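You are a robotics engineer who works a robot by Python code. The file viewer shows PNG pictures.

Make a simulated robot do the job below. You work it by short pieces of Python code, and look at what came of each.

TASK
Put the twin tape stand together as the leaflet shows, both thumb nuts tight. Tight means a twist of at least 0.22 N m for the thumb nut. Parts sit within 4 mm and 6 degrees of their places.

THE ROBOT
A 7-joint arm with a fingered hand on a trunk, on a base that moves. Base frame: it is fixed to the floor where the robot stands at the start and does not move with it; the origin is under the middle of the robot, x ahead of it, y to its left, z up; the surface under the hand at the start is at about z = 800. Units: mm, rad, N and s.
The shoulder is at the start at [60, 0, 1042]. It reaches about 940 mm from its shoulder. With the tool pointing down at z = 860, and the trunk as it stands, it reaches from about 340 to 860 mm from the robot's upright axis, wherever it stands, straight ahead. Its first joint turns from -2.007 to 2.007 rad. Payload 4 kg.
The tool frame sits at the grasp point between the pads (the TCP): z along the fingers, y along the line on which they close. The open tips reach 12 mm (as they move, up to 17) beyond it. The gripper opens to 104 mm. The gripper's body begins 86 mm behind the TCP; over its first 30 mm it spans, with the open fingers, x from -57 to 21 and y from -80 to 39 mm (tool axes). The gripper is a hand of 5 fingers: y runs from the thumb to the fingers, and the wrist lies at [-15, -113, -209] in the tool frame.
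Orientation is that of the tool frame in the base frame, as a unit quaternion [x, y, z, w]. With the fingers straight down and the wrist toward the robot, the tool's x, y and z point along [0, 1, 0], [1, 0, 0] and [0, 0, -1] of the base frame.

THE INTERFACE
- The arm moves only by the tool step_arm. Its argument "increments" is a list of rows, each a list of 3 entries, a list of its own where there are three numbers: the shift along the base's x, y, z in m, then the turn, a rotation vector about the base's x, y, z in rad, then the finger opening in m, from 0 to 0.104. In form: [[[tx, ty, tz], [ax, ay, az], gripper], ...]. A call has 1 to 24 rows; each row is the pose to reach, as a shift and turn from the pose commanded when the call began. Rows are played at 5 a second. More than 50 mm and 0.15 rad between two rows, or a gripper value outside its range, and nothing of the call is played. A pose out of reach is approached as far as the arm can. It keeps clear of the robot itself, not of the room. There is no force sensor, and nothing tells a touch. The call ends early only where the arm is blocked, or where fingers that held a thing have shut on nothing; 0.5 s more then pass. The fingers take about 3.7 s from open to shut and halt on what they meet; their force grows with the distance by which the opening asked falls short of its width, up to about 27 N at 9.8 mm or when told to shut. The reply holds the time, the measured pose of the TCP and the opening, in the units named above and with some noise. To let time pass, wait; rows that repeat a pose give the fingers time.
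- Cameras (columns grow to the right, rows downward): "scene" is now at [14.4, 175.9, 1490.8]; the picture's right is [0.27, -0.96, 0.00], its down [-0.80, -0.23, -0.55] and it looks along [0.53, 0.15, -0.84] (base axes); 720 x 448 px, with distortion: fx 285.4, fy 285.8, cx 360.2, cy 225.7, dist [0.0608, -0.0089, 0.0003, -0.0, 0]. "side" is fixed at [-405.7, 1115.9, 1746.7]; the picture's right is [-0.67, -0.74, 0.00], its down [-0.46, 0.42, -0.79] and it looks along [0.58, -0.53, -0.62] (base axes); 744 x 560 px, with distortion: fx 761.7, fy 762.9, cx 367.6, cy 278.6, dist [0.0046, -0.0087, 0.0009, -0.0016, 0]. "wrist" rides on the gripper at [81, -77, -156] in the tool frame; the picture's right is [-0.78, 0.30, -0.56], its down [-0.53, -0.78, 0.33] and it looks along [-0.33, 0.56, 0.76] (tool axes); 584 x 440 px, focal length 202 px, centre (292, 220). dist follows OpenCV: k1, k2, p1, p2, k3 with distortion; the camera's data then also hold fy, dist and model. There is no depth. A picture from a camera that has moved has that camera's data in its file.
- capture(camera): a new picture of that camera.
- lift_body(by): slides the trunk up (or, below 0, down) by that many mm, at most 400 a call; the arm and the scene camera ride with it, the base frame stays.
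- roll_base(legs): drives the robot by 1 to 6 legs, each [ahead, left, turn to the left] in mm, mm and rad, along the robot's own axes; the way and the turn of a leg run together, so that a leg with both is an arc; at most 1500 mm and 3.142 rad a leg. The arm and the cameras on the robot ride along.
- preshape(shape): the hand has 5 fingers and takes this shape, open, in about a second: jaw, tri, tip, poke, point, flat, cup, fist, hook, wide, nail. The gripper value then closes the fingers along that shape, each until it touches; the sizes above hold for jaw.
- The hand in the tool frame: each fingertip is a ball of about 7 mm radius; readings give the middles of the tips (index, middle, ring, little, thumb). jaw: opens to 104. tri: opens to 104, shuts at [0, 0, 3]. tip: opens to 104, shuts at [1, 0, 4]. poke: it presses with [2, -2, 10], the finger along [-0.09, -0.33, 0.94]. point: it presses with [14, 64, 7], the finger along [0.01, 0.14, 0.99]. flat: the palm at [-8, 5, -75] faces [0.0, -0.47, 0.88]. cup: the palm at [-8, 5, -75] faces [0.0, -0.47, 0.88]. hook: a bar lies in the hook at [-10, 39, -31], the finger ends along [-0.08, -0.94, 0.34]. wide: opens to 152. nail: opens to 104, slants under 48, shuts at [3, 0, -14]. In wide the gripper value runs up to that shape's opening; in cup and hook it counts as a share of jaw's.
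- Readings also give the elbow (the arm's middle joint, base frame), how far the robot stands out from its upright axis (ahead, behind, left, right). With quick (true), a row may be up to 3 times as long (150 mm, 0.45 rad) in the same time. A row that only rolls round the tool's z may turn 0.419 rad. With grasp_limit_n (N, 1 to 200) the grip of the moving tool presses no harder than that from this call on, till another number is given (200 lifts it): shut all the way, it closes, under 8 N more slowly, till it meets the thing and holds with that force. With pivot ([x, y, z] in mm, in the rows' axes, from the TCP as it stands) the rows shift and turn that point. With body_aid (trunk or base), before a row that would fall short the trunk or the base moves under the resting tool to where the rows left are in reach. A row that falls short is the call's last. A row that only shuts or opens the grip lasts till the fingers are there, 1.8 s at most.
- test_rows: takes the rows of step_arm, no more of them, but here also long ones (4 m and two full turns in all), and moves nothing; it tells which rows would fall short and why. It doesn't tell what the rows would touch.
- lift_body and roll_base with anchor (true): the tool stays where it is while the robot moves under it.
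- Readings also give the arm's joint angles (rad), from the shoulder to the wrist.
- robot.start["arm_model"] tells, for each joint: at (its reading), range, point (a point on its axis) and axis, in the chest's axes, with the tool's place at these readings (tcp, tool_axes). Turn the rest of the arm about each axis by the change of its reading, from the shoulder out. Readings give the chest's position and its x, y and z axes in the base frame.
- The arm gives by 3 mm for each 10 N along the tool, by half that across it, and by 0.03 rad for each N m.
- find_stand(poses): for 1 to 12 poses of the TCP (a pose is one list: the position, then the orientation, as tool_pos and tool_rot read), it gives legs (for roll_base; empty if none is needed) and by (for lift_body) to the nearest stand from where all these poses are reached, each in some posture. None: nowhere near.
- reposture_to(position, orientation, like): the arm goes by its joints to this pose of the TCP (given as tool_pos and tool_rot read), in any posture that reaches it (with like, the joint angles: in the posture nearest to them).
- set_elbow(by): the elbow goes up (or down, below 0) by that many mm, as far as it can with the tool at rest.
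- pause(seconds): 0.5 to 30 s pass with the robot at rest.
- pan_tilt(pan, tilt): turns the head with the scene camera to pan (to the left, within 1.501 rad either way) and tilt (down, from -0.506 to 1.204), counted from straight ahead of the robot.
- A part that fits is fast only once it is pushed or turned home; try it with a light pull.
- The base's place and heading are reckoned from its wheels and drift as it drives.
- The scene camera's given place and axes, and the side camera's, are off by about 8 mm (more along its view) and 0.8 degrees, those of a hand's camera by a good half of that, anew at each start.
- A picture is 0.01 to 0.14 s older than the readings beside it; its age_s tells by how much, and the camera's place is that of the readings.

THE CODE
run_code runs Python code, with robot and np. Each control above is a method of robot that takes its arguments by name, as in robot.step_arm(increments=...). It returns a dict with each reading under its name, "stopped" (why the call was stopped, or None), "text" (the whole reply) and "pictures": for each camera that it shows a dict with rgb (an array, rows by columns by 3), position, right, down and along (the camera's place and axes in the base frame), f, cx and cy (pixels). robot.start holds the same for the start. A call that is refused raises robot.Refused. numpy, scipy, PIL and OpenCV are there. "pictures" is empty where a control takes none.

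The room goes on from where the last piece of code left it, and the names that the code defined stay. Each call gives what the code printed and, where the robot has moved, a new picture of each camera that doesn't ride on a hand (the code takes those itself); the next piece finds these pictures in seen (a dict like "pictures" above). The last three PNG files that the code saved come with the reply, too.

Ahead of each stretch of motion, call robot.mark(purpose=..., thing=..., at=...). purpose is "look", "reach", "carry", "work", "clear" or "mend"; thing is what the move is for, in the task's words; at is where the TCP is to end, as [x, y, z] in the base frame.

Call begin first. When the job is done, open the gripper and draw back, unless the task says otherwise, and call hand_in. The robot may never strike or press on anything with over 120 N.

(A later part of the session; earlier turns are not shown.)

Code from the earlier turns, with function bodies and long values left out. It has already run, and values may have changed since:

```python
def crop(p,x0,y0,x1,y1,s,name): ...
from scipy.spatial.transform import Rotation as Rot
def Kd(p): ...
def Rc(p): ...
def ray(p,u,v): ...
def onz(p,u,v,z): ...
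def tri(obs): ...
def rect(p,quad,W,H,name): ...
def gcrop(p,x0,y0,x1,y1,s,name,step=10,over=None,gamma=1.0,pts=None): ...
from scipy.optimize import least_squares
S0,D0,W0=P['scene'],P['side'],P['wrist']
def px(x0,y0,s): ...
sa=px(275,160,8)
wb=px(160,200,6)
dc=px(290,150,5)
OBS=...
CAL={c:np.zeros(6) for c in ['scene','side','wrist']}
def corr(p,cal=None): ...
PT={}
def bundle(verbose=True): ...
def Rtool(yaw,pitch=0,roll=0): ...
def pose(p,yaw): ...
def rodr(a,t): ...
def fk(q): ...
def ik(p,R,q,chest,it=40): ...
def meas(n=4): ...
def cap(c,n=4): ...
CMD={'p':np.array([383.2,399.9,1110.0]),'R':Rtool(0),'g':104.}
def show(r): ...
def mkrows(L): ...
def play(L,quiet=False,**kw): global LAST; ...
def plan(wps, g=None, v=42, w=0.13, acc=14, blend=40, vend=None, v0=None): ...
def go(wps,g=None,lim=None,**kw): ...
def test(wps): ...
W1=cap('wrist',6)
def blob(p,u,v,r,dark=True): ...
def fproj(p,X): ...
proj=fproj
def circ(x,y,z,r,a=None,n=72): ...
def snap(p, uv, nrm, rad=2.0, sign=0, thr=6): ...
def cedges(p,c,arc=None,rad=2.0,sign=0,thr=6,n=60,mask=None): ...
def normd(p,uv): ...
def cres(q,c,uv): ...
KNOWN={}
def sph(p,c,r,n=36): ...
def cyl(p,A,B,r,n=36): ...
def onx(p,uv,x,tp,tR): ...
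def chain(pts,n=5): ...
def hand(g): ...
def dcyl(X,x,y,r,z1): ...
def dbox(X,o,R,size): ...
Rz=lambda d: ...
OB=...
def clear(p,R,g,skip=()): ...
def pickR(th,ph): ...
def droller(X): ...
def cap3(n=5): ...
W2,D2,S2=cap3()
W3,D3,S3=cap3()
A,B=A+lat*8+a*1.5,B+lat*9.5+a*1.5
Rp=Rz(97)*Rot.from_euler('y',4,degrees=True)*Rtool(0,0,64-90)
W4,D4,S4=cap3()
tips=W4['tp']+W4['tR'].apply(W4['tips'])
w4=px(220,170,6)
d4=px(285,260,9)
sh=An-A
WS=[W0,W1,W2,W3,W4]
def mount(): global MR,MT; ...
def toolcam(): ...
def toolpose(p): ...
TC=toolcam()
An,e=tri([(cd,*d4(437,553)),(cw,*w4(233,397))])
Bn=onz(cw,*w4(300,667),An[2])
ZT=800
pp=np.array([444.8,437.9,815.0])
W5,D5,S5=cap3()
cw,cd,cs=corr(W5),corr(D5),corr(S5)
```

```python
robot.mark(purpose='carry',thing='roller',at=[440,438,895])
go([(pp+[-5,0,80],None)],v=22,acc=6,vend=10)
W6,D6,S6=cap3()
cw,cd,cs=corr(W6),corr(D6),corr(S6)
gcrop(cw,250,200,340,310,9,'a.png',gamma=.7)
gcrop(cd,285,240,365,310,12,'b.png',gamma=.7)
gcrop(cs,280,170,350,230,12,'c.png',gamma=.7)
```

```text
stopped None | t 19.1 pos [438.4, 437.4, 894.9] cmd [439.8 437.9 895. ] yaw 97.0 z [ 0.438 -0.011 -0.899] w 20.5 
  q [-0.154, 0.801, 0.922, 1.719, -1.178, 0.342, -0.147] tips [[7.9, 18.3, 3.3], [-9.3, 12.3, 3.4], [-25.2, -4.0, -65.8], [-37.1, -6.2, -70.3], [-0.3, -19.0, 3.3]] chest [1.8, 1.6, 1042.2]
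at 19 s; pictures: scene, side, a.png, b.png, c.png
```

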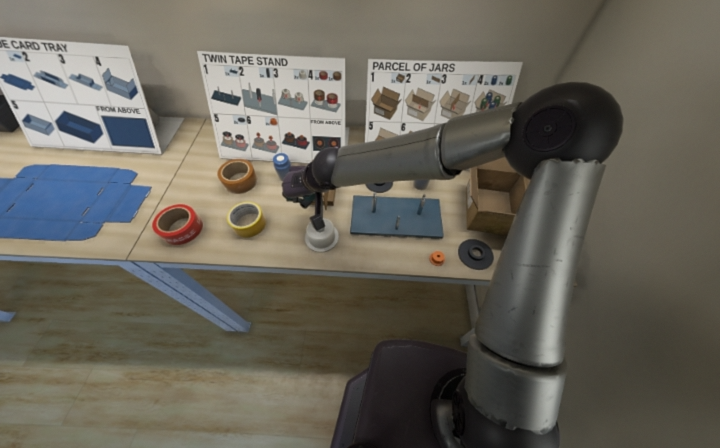

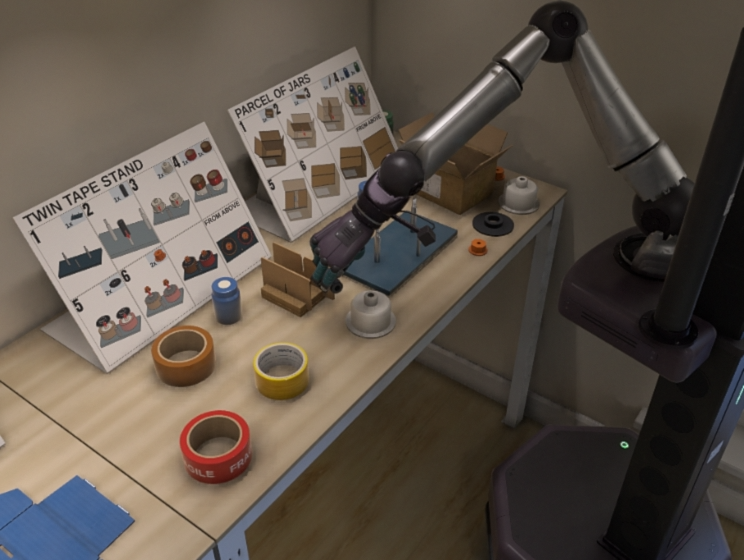

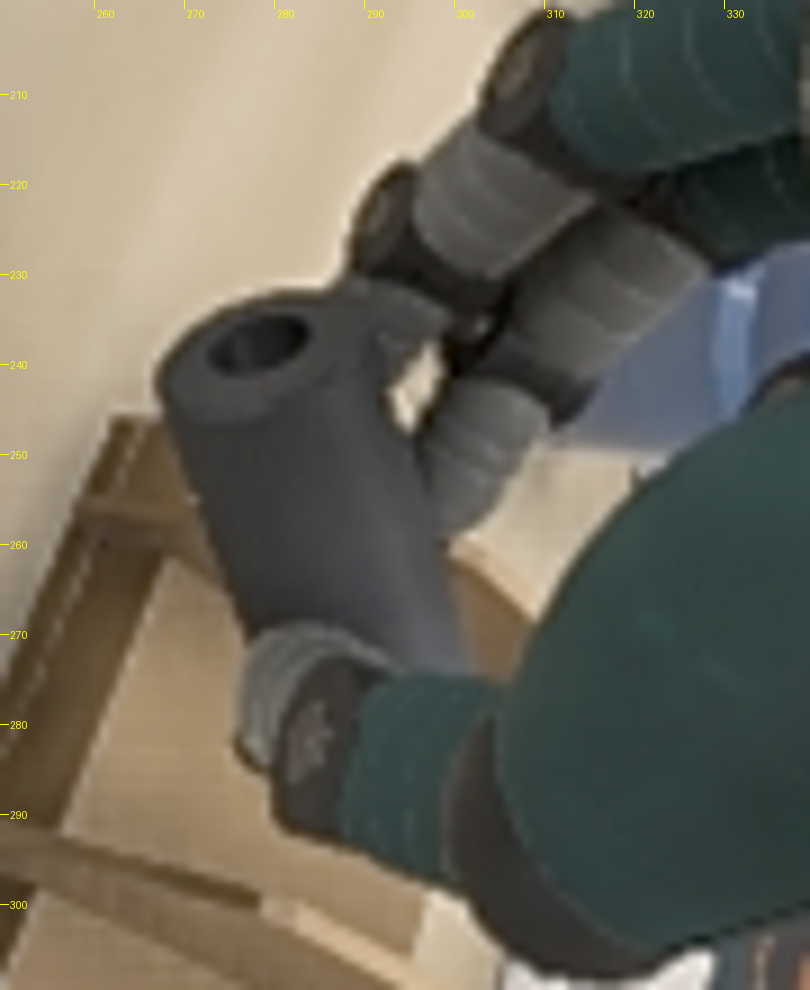

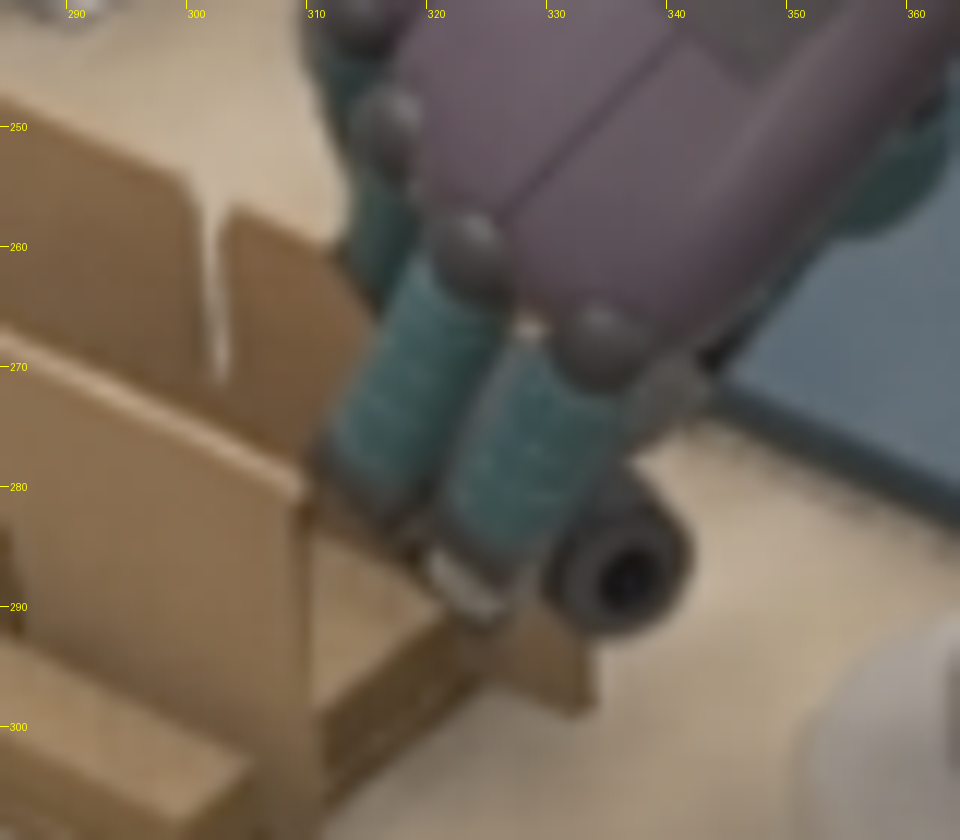

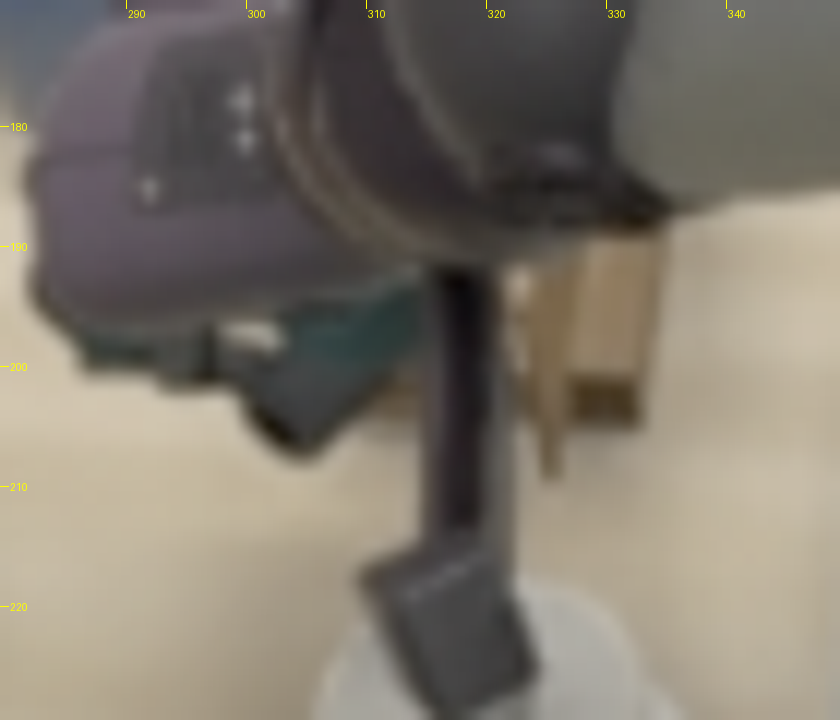

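```python
def linedist(o,r,A,d):
    n=np.cross(r,d); return (A-o)@n/np.linalg.norm(n)
def fitcyl(x0,pts,sil,tips=None,Lr=54.5,rr=11,rim=()):
    # tool-frame cylinder: pts (view,u,v,dist from top); sil (view,u,v) on its side outline
    def f(x):
        A=x[:3];d=x[3:]/np.linalg.norm(x[3:]);r=[(np.linalg.norm(x[3:])-1)*100]
        for p,u,v,s in pts:
            tp,tR=toolpose(p['W']); r+=list((proj(corr(p),tp+tR.apply(A-d*s))[0]-[u,v])/0.3)
        for p,u,v in sil:
            tp,tR=toolpose(p['W']); q=corr(p); r.append((abs(linedist(q['position'],ray(q,u,v),tp+tR.apply(A),tR.apply(d)))-rr)/(0.3 if p['cam']=='wrist' else .6))
        if tips is not None:
            for t,R in zip(tips[[0,1,4]],(17.3,17.3,18.3)): r.append((np.linalg.norm(np.cross(t-A,d))-R)/0.8)
        return np.array(r)
    s=least_squares(f,x0); print('res',s.fun.round(1),'sd',np.sqrt(np.diag(np.linalg.inv(s.jac.T@s.jac))).round(3)); return s.x[:3],s.x[3:]/np.linalg.norm(s.x[3:])
for p in (W6,D6,S6): p['W']=W6
WS+=[W5,W6]; print(mount()[0][-2:],MT); TC.update(toolcam())
w6=px(250,200,9); d6=px(285,240,12); s6=px(280,170,12)
At,dt=fitcyl(np.r_[24,8,-8,.85,.3,-.4],[(W6,*w6(258,343),0),(D6,*d6(622,578),0)],[(W6,*w6(*q)) for q in [(166,425),(205,530),(246,632),(415,462),(447,565),(470,650)]],W6['tips'])
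print(At,dt)
tp,tR=toolpose(W6); ov=lambda p:[cyl(p,tp+tR.apply(At),tp+tR.apply(At-dt*54.5),11),cyl(p,tp+tR.apply(At),tp+tR.apply(At-dt*.1),4.7)]
gcrop(cw,250,200,340,310,9,'a.png',gamma=.7,over=ov(cw))
gcrop(cs,280,170,350,230,12,'c.png',gamma=.7,over=ov(cs))
def standR(yaw,d):
    # tool rotation with d up and the tool's y heading at yaw
    y=np.array([0,1.,0]); y=y-d*(y@d); y/=np.linalg.norm(y); h=np.array([np.cos(np.radians(yaw)),np.sin(np.radians(yaw)),0])
    return Rot.from_matrix(np.array([h,np.cross([0,0,1],h),[0,0,1]]).T@np.array([y,np.cross(d,y),d]))
OB.pop('roller'); OB['table']=lambda X:dbox(X,np.array([420,-262,760]),Rz(12),[500,1500,40])
OB['plate']=lambda X:dbox(X,np.array([464.4,65.6,800]),Rz(11.7),[129,255,14.5]);OB['pinL']=lambda X:dcyl(X,497.7,268.3,6,898);OB['pinR']=lambda X:dcyl(X,523.9,140.3,6,898)
OB['nutA']=lambda X:dcyl(X,398.7,72,19,820); OB['box']=lambda X:np.minimum(dbox(X,np.array([530,-130,800]),Rz(5),[160,132,93]),dbox(X,np.array([495,-172,893]),Rz(5),[235,208,55]))
q=np.array(LAST['joint angles']);ch=np.array(LAST['chest position'])
for y in (20,10,0,-10,-20):
    R=standR(y,dt); p=np.array([456.3,192.9,814.5+54.5+3])-R.apply(At); q1,e=ik(p,R.as_matrix(),q,ch)
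    print(y,p.round(),(p+R.apply([-15,-113,-209])).round(),clear(p,R,22),q1.round(2),round(e,3),(fk(q1)[2][3]+ch).round())
```

```text
[[  81.87286341  -78.42627289 -156.1818618 ]
 [  81.58046685  -77.65624819 -155.87926272]] [  81.7752723   -78.00271812 -155.94447441]
res [ 0.  -0.6  1.2  1.8  1.3  1.8  2.7  2.6  2.7  2.   0.2 -1.6  1.2 -1.8] sd [0.304 0.306 0.541 0.009 0.022 0.021]
[23.4574035   7.89693202 -4.74290522] [ 0.81095124  0.36114377 -0.46036211]
20 [460. 186. 848.] [395. -39. 891.] {'plate': 15.8, 'pinR': 3.1, 'nutA': 23.5, 'box': 6.3} [ 1.25  2.02  1.33  2.03 -1.01  0.33 -0.13] 0.0 [ 160. -299.  889.]
10 [458. 186. 848.] [355. -25. 891.] {'plate': 15.8, 'pinR': 12.3, 'nutA': 17.7} [ 0.87  1.28  0.79  2.15 -1.3  -0.7   0.64] 0.0 [ 278. -255. 1143.]
0 [457. 185. 848.] [319.  -4. 891.] {'plate': 15.8, 'pinR': 18.2, 'nutA': 14.5} [ 0.58  1.11  0.53  2.26 -0.93 -1.1   0.56] 0.0 [ 323. -171. 1199.]
-10 [456. 185. 848.] [287.  23. 891.] {'plate': 15.9, 'pinR': 22.0, 'nutA': 14.5} [ 0.39  1.09  0.44  2.34 -0.64 -1.35  0.51] 0.0 [ 347. -118. 1206.]
-20 [455. 186. 848.] [260.  55. 891.] {'plate': 16.3, 'nutA': 17.5} [ 0.2   1.09  0.4   2.39 -0.35 -1.57  0.52] 0.0 [ 365.  -62. 1204.]
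at 19 s; pictures: a.png, c.png
```

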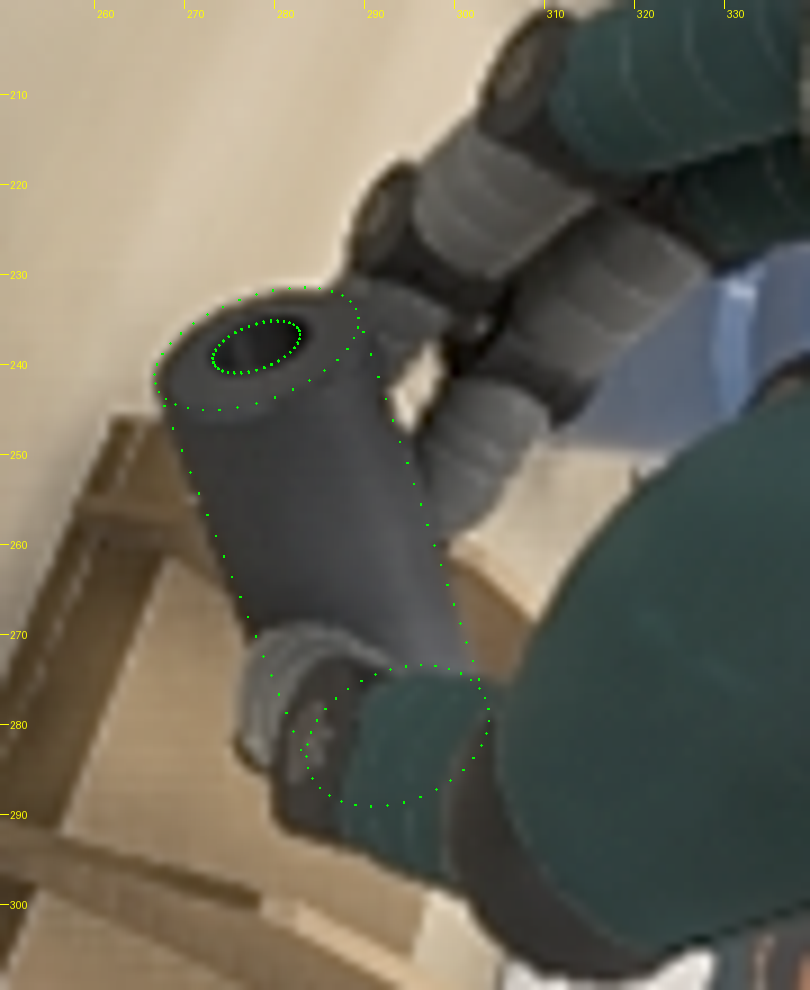

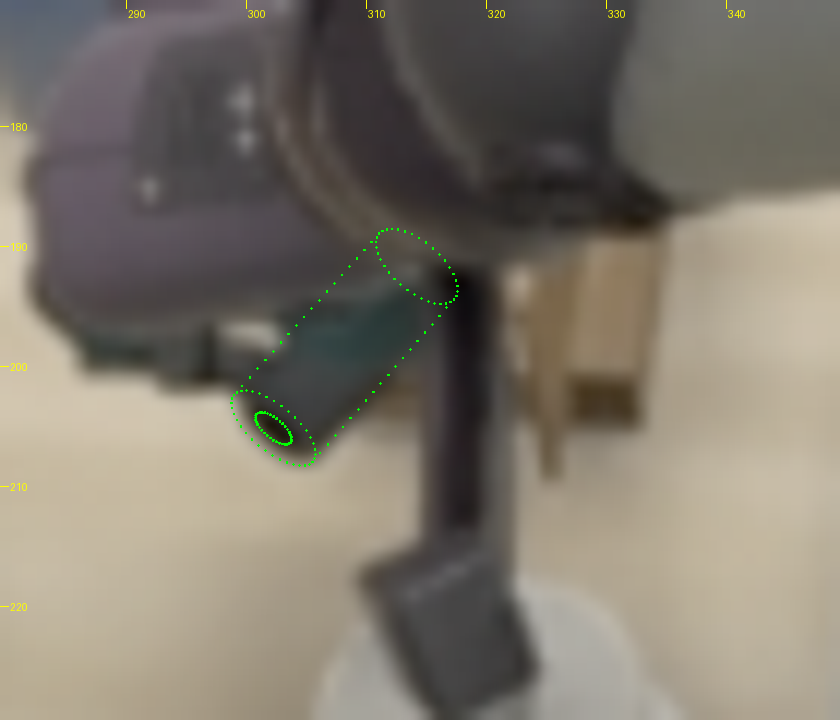

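```python
At,dt=fitcyl(np.r_[24,8,-8,.85,.3,-.4],[(W6,*w6(258,343),0),(D6,*d6(622,578),0)],[(W6,*w6(*q)) for q in [(166,425),(205,530),(246,632),(415,462),(447,565),(470,650)]],W6['tips'],rr=11.5);print(At,dt)
o1,r1=cs['position'],ray(cs,560,65);o2,r2=cd['position'],ray(cd,373,40)
t=np.linalg.solve(np.c_[r1[:2],-r2[:2]],(o2-o1)[:2]); print('room corner',o1+t[0]*r1)
R=standR(-3,dt); p=np.array([456.3,192.9,873.3+54.5+22])-R.apply(At)
q=np.array(LAST['joint angles']);q1,e=ik(p,R.as_matrix(),np.array([.5,1,.5,2.3,-.8,-1.1,.5]),ch); print(p,q1.round(2),e)
for s in np.linspace(0,1,15):
    t,Rr,pts,_=fk(q+(q1-q)*s); Rr=Rot.from_matrix(Rr); print((t+ch).round(),(t+ch+Rr.apply(At-dt*54.5)).round(),(pts[3]+ch).round(),clear(t+ch,Rr,22))
```

```text
res [-0.   0.1  0.8  1.5  1.2  0.8  1.3  0.7  1.1  1.  -0.3 -2.   1.  -0.9] sd [0.305 0.307 0.541 0.009 0.022 0.02 ]
[23.34819308  8.04568835 -4.90441086] [ 0.80240558  0.34944378 -0.48377095]
room corner [ 965.8029428  -147.92504004 1032.75866959]
[456.22207865 185.03824932 925.88115238] [ 0.6   0.78  0.65  2.4  -0.74 -1.03  0.68] 7.202894992512888e-16
[439. 437. 899.] [468. 428. 889.] [ 309.   38. 1286.] {'card1': 22.2, 'card2': 21.7}
[438. 422. 888.] [466. 412. 875.] [ 310.   24. 1287.] {'card1': 21.7, 'card2': 20.6}
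[437. 407. 879.] [463. 397. 864.] [ 311.   11. 1287.] {'hubA': 24.3, 'card2': 17.9}
[436. 392. 873.] [459. 381. 855.] [ 311.   -3. 1287.] {'hubA': 18.8, 'card2': 12.8}
[435. 377. 870.] [456. 366. 848.] [ 310.  -16. 1288.] {'hubA': 16.5, 'card2': 10.0}
[435. 363. 868.] [453. 352. 844.] [ 309.  -29. 1288.] {'hubA': 17.9, 'card2': 15.0}
[435. 347. 868.] [450. 337. 843.] [ 306.  -43. 1288.] {'hubA': 24.2}
[436. 331. 871.] [448. 322. 843.] [ 303.  -56. 1289.] {}
[437. 315. 875.] [447. 307. 846.] [ 300.  -69. 1289.] {'pinL': 9.5}
[440. 297. 881.] [447. 291. 851.] [ 295.  -81. 1289.] {'pinL': 2.5}
[443. 278. 888.] [448. 274. 857.] [ 290.  -94. 1289.] {'pinL': 7.9}
[447. 257. 896.] [449. 256. 865.] [ 285. -106. 1290.] {'pinL': 7.0}
[450. 235. 906.] [452. 237. 874.] [ 278. -118. 1290.] {'pinL': 24.7}
[454. 211. 915.] [454. 216. 884.] [ 272. -129. 1290.] {}
[456. 185. 926.] [456. 193. 895.] [ 264. -140. 1291.] {}
at 19 s; pictures: none, as the robot has not moved
```

```python
p=p+[-8,0,55]
q1,e=ik(p,R.as_matrix(),np.array([.5,.7,.5,2.3,-.6,-1.1,.5]),ch); print(p,q1.round(2),e)
worst=99
for s in np.linspace(0,1,25):
    t,Rr,pts,_=fk(q+(q1-q)*s); Rr=Rot.from_matrix(Rr); c=clear(t+ch-[0,0,4],Rr,22); worst=min([worst]+list(c.values()))
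print(worst)
if worst>12:
    robot.mark(purpose='carry',thing='roller',at=[456,185,848])
    r=robot.reposture_to(position=list(map(float,p)),orientation=list(map(float,R.as_quat())),like=list(map(float,q1)))
    CMD.update(p=p,R=R); LAST=r; show(r); print(r['elbow'])
    W7,D7,S7=cap3()
    for x in (W7,D7,S7): x['W']=W7
    cw,cd,cs=corr(W7),corr(D7),corr(S7); tp,tR=toolpose(W7); print(tp,tR.apply(dt))
    def around(p,X,h,s,name,**kw):
        u,v=proj(p,X)[0]; H,Wd=p['rgb'].shape[:2]; return gcrop(p,max(0,int(u-h)),max(0,int(v-h)),min(Wd,int(u+h)),min(H,int(v+h)),s,name,**kw)
    pc=lambda p:[cyl(p,PT['pinC'],PT['pinCb'],4,12)]
    around(cw,PT['pinC']+[0,0,50],70,7,'a.png',gamma=.7,over=ov(cw)+pc(cw))
    around(cd,PT['pinC']+[0,0,50],55,9,'b.png',gamma=.7,over=ov(cd)+pc(cd))
    around(cs,PT['pinC']+[0,0,50],40,12,'c.png',gamma=.7,over=ov(cs)+pc(cs))
```

```text
[448.22207865 185.03824932 980.88115238] [ 0.62  0.5   0.69  2.45 -0.74 -0.97  0.91] 6.231482991617532e-16
12.6
stopped None | t 23.3 pos [448.0, 186.2, 979.7] cmd [448.2 185.  980.9] yaw -3.0 z [ 0.224  0.847 -0.482] w 18.8 
  q [0.62, 0.499, 0.688, 2.445, -0.747, -0.97, 0.922] tips [[8.9, 17.8, 4.5], [-8.8, 9.8, 3.9], [-25.2, -4.0, -65.8], [-37.1, -6.2, -70.3], [-0.3, -19.0, 3.3]] chest [1.5, 1.0, 1041.9]
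[196.1, -98.3, 1352.2]
[447.95384875 184.98641338 980.02139717] [ 0.00051201 -0.00104227  0.99999933]
at 23 s; pictures: scene, side, a.png, b.png, c.png
```

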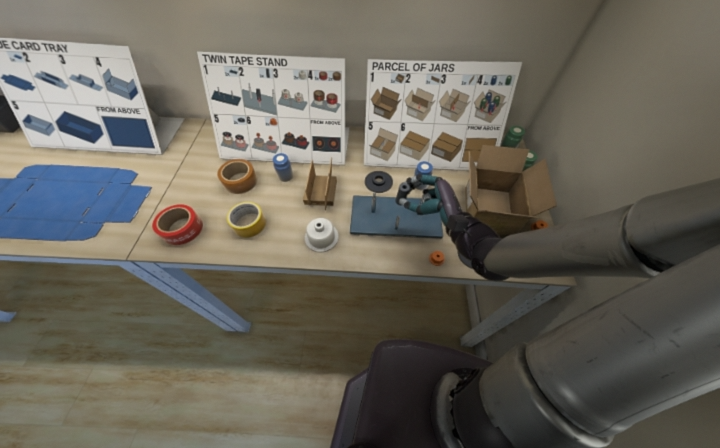

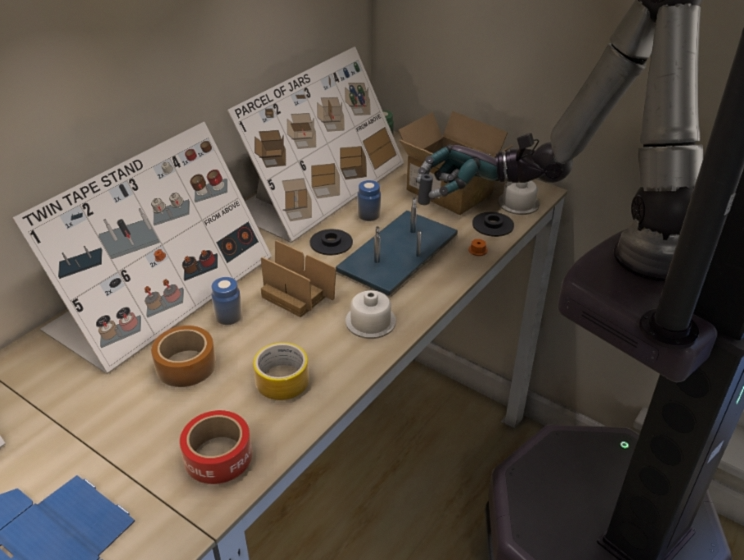

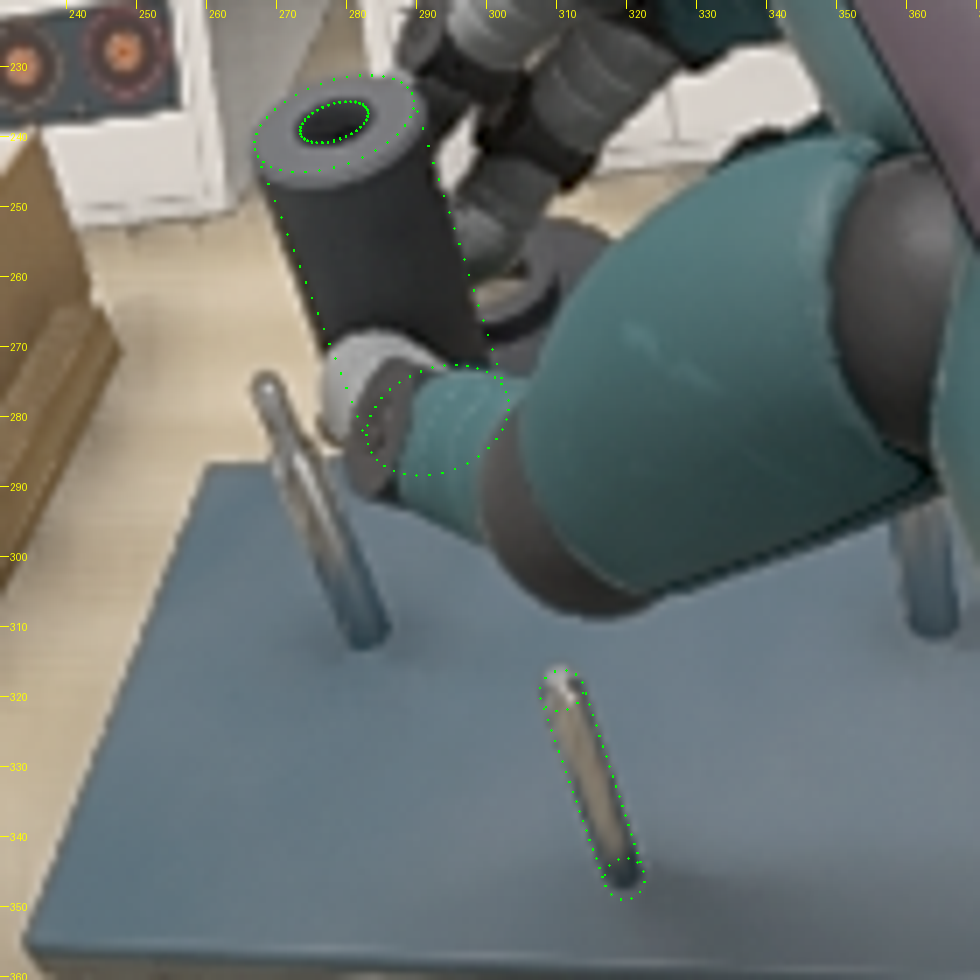

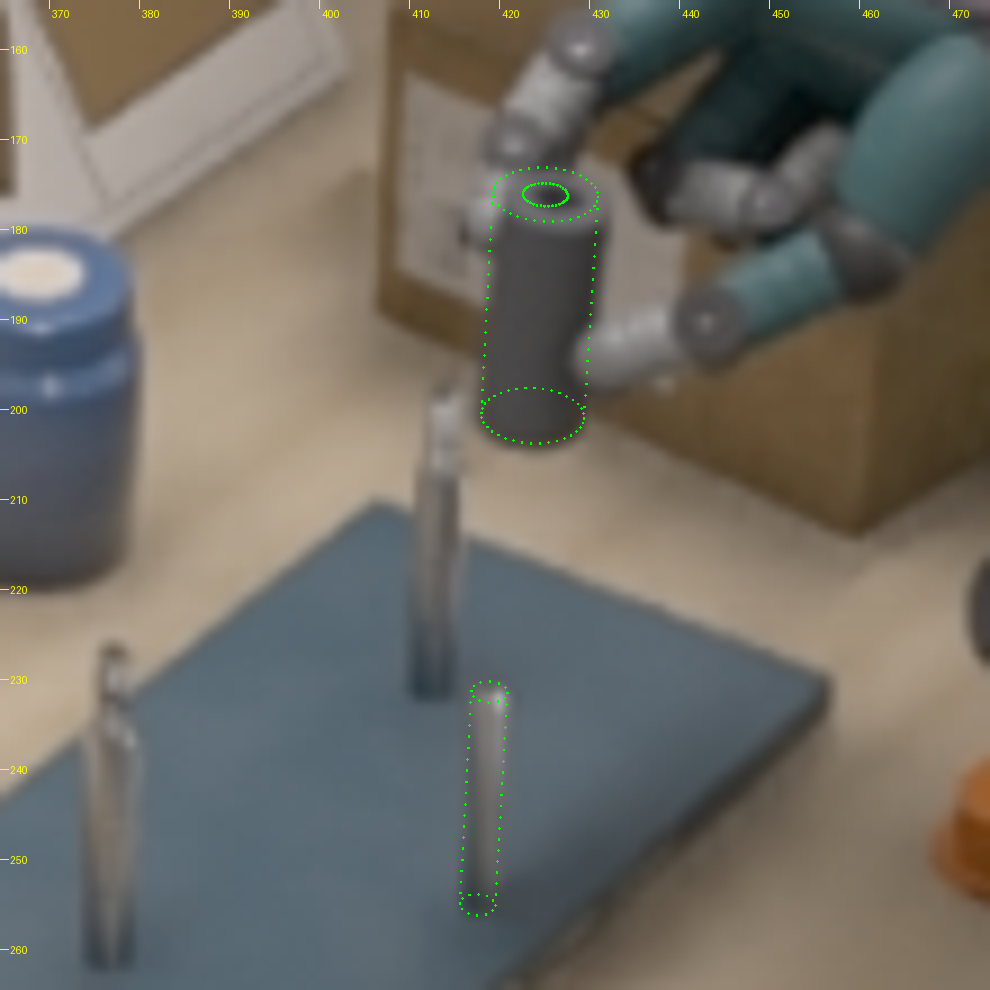

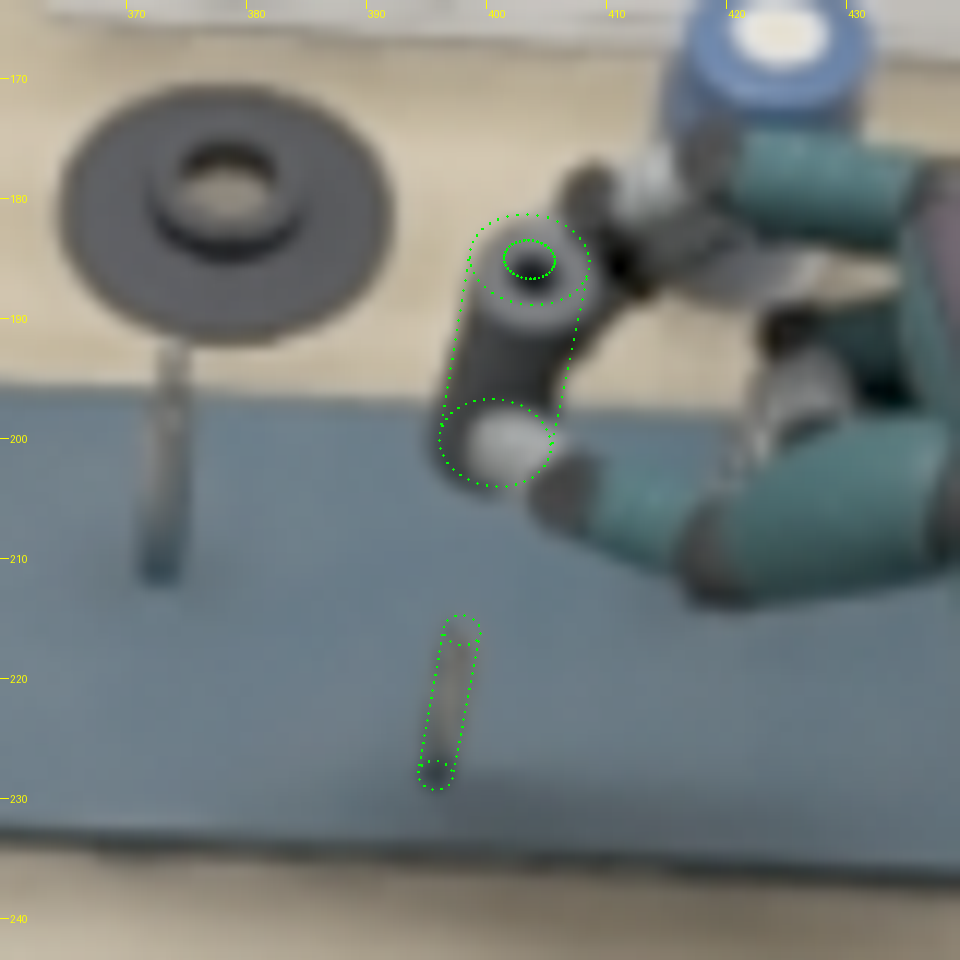

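```python
w7=px(231,221,7); d7=px(365,155,9); s7=px(360,164,12)
for n,uv in {'pinC':(561,684),'pinCb':(623,871),'pinL':(267,385),'pinLb':(368,632),'pinRb':(934,622),'cFL':(208,464),'cNL':(27,935)}.items(): OBS[n].append((W7,*w7(*uv)))
WS.append(W7); mount(); TC.update(toolcam()); bundle(False)
def rep(*ns):
    for n in ns: print(n,PT[n].round(1),[tuple(np.round(proj(corr(p),PT[n])[0]-[u,v],1).tolist()) for p,u,v in OBS[n]])
rep('pinC','pinCb','pinL','pinLb','pinR','pinRb','cFL','cNL');print(CAL)
At,dt=fitcyl(np.r_[At,dt],[(W7,*w7(337,123),0),(D7,*d7(549,195),0),(S7,*s7(532,271),0),(D7,*d7(535,417),54)],
 [(W7,*w7(*q)) for q in [(262,190),(290,265),(322,343),(432,155),(487,345)]]+[(D7,*d7(*q)) for q in [(494,235),(481,405),(604,235),(595,330)]],None,rr=11.6)
tp,tR=toolpose(W7);print(At,dt,tp+tR.apply(At),tR.apply(dt))
```

```text
pinC [457.  192.4 873.7] [(0.1, 0.2), (-0.3, -0.1), (0.0, 0.0)]
pinCb [457.  192.4 815. ] [(-0.0, -0.1), (0.0, -0.1), (-0.6, -0.1), (0.1, 0.3)]
pinL [498.2 268.  897.8] [(0.1, 0.3), (0.4, -0.1), (-0.1, 0.3), (-0.1, -0.2)]
pinLb [498.2 268.  814.9] [(-0.1, -0.0), (-0.2, 0.0), (-0.0, 0.1), (0.3, 0.1)]
pinR [525.  139.4 897.8] [(0.3, 0.3), (-0.1, -0.1)]
pinRb [525.  139.4 814.8] [(0.1, 0.0), (0.1, 0.4), (-0.1, -0.1)]
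cFL [540.  341.4 814.6] [(0.1, 0.0), (0.0, 0.0), (-0.2, -0.2), (0.1, 0.1), (-0.5, 0.6)]
cNL [413.9 314.2 814.6] [(0.1, -0.3), (0.4, -0.5), (-0.1, -0.7), (-0.0, 0.0), (-0.5, 1.0)]
{'scene': array([ 1.04590487,  1.6197952 ,  1.53927051,  0.00142091, -0.00227681, -0.00999087]), 'side': array([ 2.38385469, -1.01517916,  6.96833288,  0.00280529,  0.00276465,  0.00712719]), 'wrist': array([-1.28743539, -2.90512729, -5.96026709,  0.00548268, -0.00631973, -0.0048127 ])}
res [ 0.  -1.4 -0.2  1.1  1.2 -0.7 -1.1 -0.4  0.7  1.   0.5 -1.2 -1.  -0.7 -0.1 -0.1 -0.2 -0.4] sd [0.255 0.242 0.327 0.009 0.01  0.009]
[23.43540052  7.27923878 -6.12723449] [ 0.78936798  0.34702368 -0.50643139] [ 447.01166372  192.01767958 1004.30226535] [-0.00324515 -0.02717089  0.99962554]
at 23 s; pictures: none, as the robot has not moved
```

```python
def around(p,X,h,s,name,**kw):
    u,v=proj(p,X)[0]; H,Wd=p['rgb'].shape[:2]; x0,y0=max(0,int(u-h)),max(0,int(v-h))
    gcrop(p,x0,y0,min(Wd,int(u+h)),min(H,int(v+h)),s,name,**kw); return px(x0,y0,s)
def look(n=6):
    global Wc,Dc,Sc,cw,cd,cs,tp,tR
    Wc,Dc,Sc=cap3(n)
    for x in (Wc,Dc,Sc): x['W']=Wc
    WS.append(Wc); cw,cd,cs=corr(Wc),corr(Dc),corr(Sc); tp,tR=toolpose(Wc)
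    print('tool by camera',tp.round(1),'off cmd',(tp-CMD['p']).round(1),np.degrees((tR*CMD['R'].inv()).as_rotvec()).round(2))
    return Wc,Dc,Sc
R=standR(-3,dt); p=np.array([457,192.4,875+54.5+6])-R.apply(At)
go([(p,R)],v=25,acc=8)
print(LAST['elbow'])
W8,D8,S8=look()
ov=lambda p:[cyl(p,tp+tR.apply(At),tp+tR.apply(At-dt*54.5),11.6),cyl(p,tp+tR.apply(At),tp+tR.apply(At-dt*.1),4.7,16)]
fw=around(cw,PT['pinC']+[0,0,15],50,10,'a.png',gamma=.7,over=ov(cw)+pc(cw))
fd=around(cd,PT['pinC']+[0,0,5],36,14,'b.png',gamma=.7,over=ov(cd)+pc(cd))
fs=around(cs,PT['pinC']+[0,0,10],25,20,'c.png',gamma=.7,over=ov(cs)+pc(cs))
```

```text
stopped None | t 24.7 pos [458.7, 184.4, 911.8] cmd [457.8 184.9 911.4] yaw -3.3 z [ 0.235  0.831 -0.504] w 18.8 
  q [0.517, 0.785, 0.567, 2.391, -0.714, -1.072, 0.674] tips [[8.9, 17.8, 4.5], [-8.8, 9.8, 3.9], [-25.2, -4.0, -65.8], [-37.1, -6.2, -70.3], [-0.3, -19.0, 3.3]] chest [1.8, 0.9, 1041.9]
[273.0, -121.6, 1292.1]
tool by camera [457.5 185.1 911.8] off cmd [-0.2  0.2  0.4] [ 0.18 -0.06 -0.19]
at 25 s; pictures: scene, side, a.png, b.png, c.png
```

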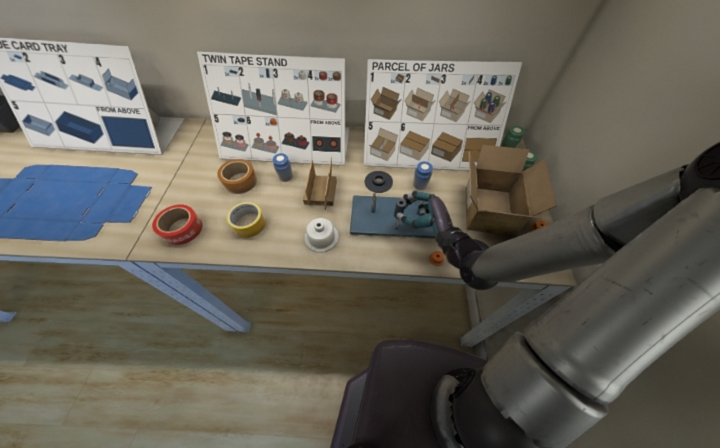

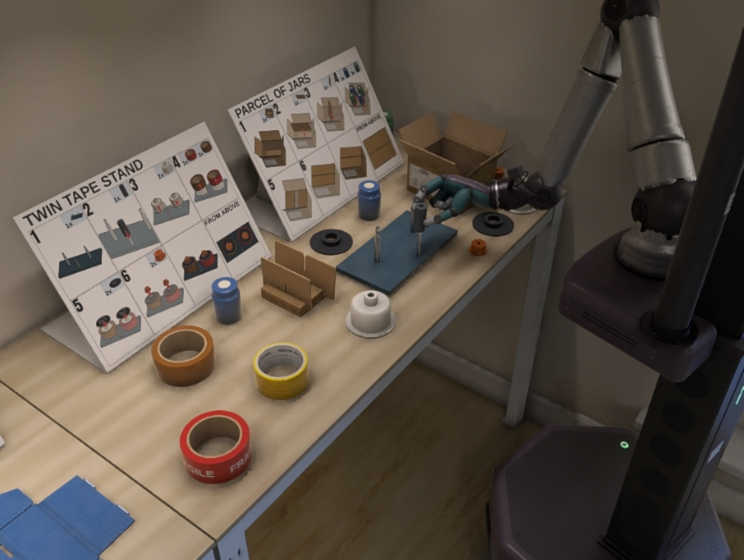

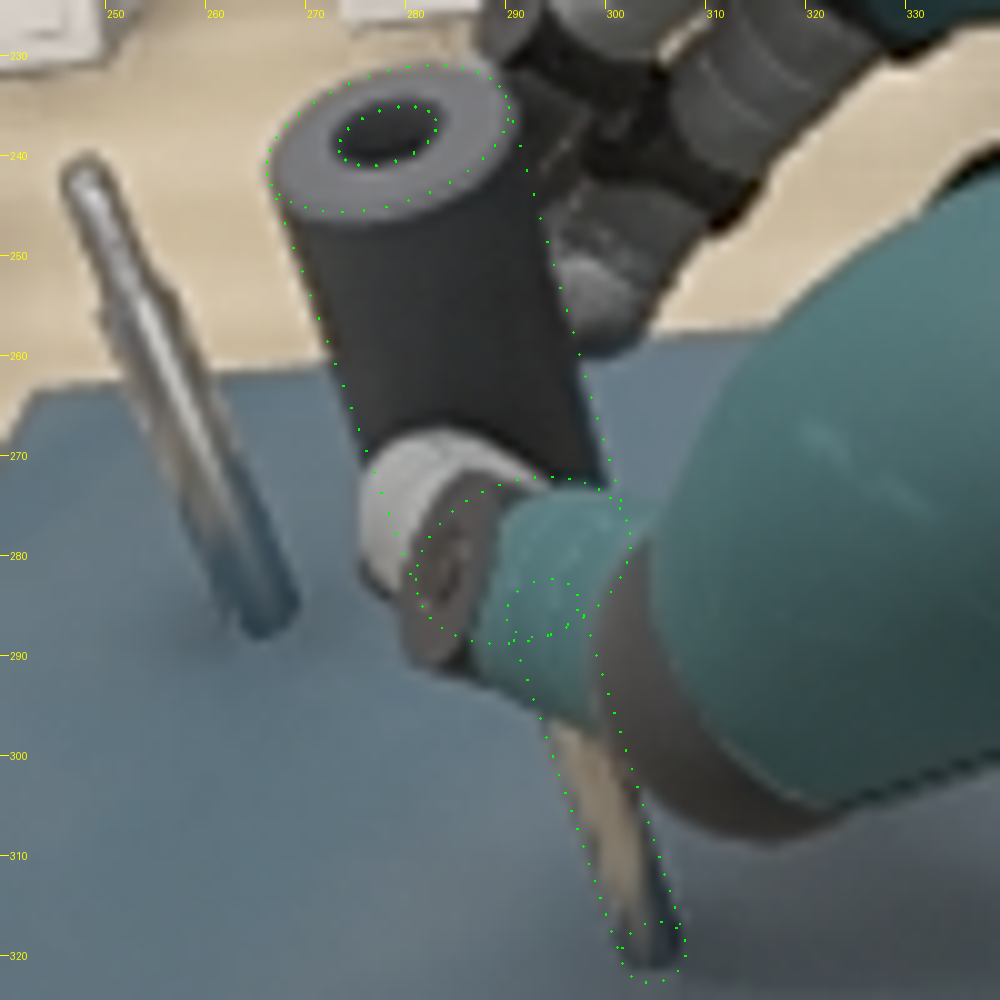

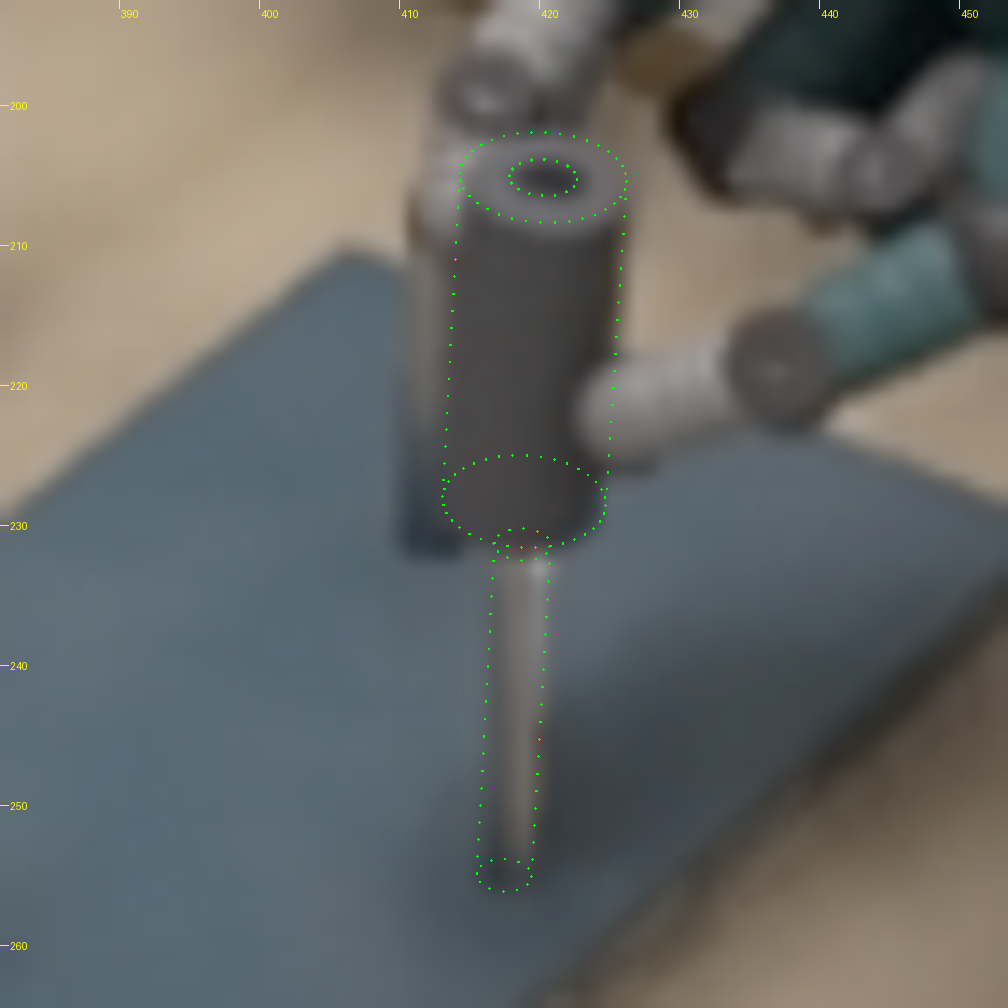

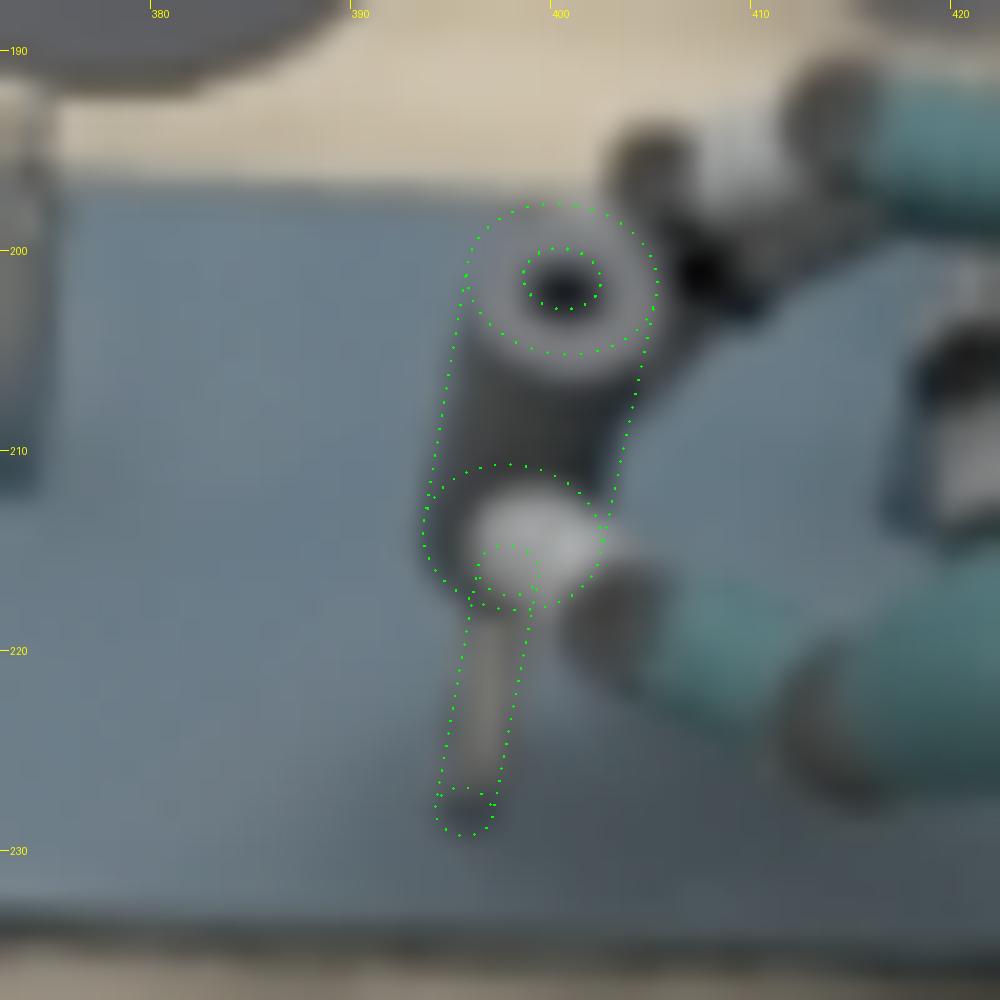

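```python
p=CMD['p']+[0.5,-0.5,0]
play([(p+[0,0,-d],R,0) for d in (2,5,8,12,16,20)])
W9,D9,S9=look()
fw=around(cw,PT['pinC']+[0,0,5],50,10,'a.png',gamma=.7,over=ov(cw)+pc(cw))
fd=around(cd,PT['pinC']+[0,0,0],36,14,'b.png',gamma=.7,over=ov(cd)+pc(cd))
```

```text
stopped None | t 26.3 pos [458.8, 183.9, 890.9] cmd [458.3 184.4 891.4] yaw -3.3 z [ 0.235  0.831 -0.504] w 18.9 
  q [0.501, 0.867, 0.534, 2.368, -0.73, -1.107, 0.627] tips [[8.9, 17.8, 4.5], [-8.8, 9.8, 3.9], [-25.2, -4.0, -65.8], [-37.1, -6.2, -70.3], [-0.3, -19.0, 3.3]] chest [1.8, 0.9, 1041.9]
tool by camera [458.6 182.6 891.4] off cmd [ 0.3 -1.7  0. ] [ 0.17 -0.07 -0.15]
at 26 s; pictures: scene, side, a.png, b.png
```

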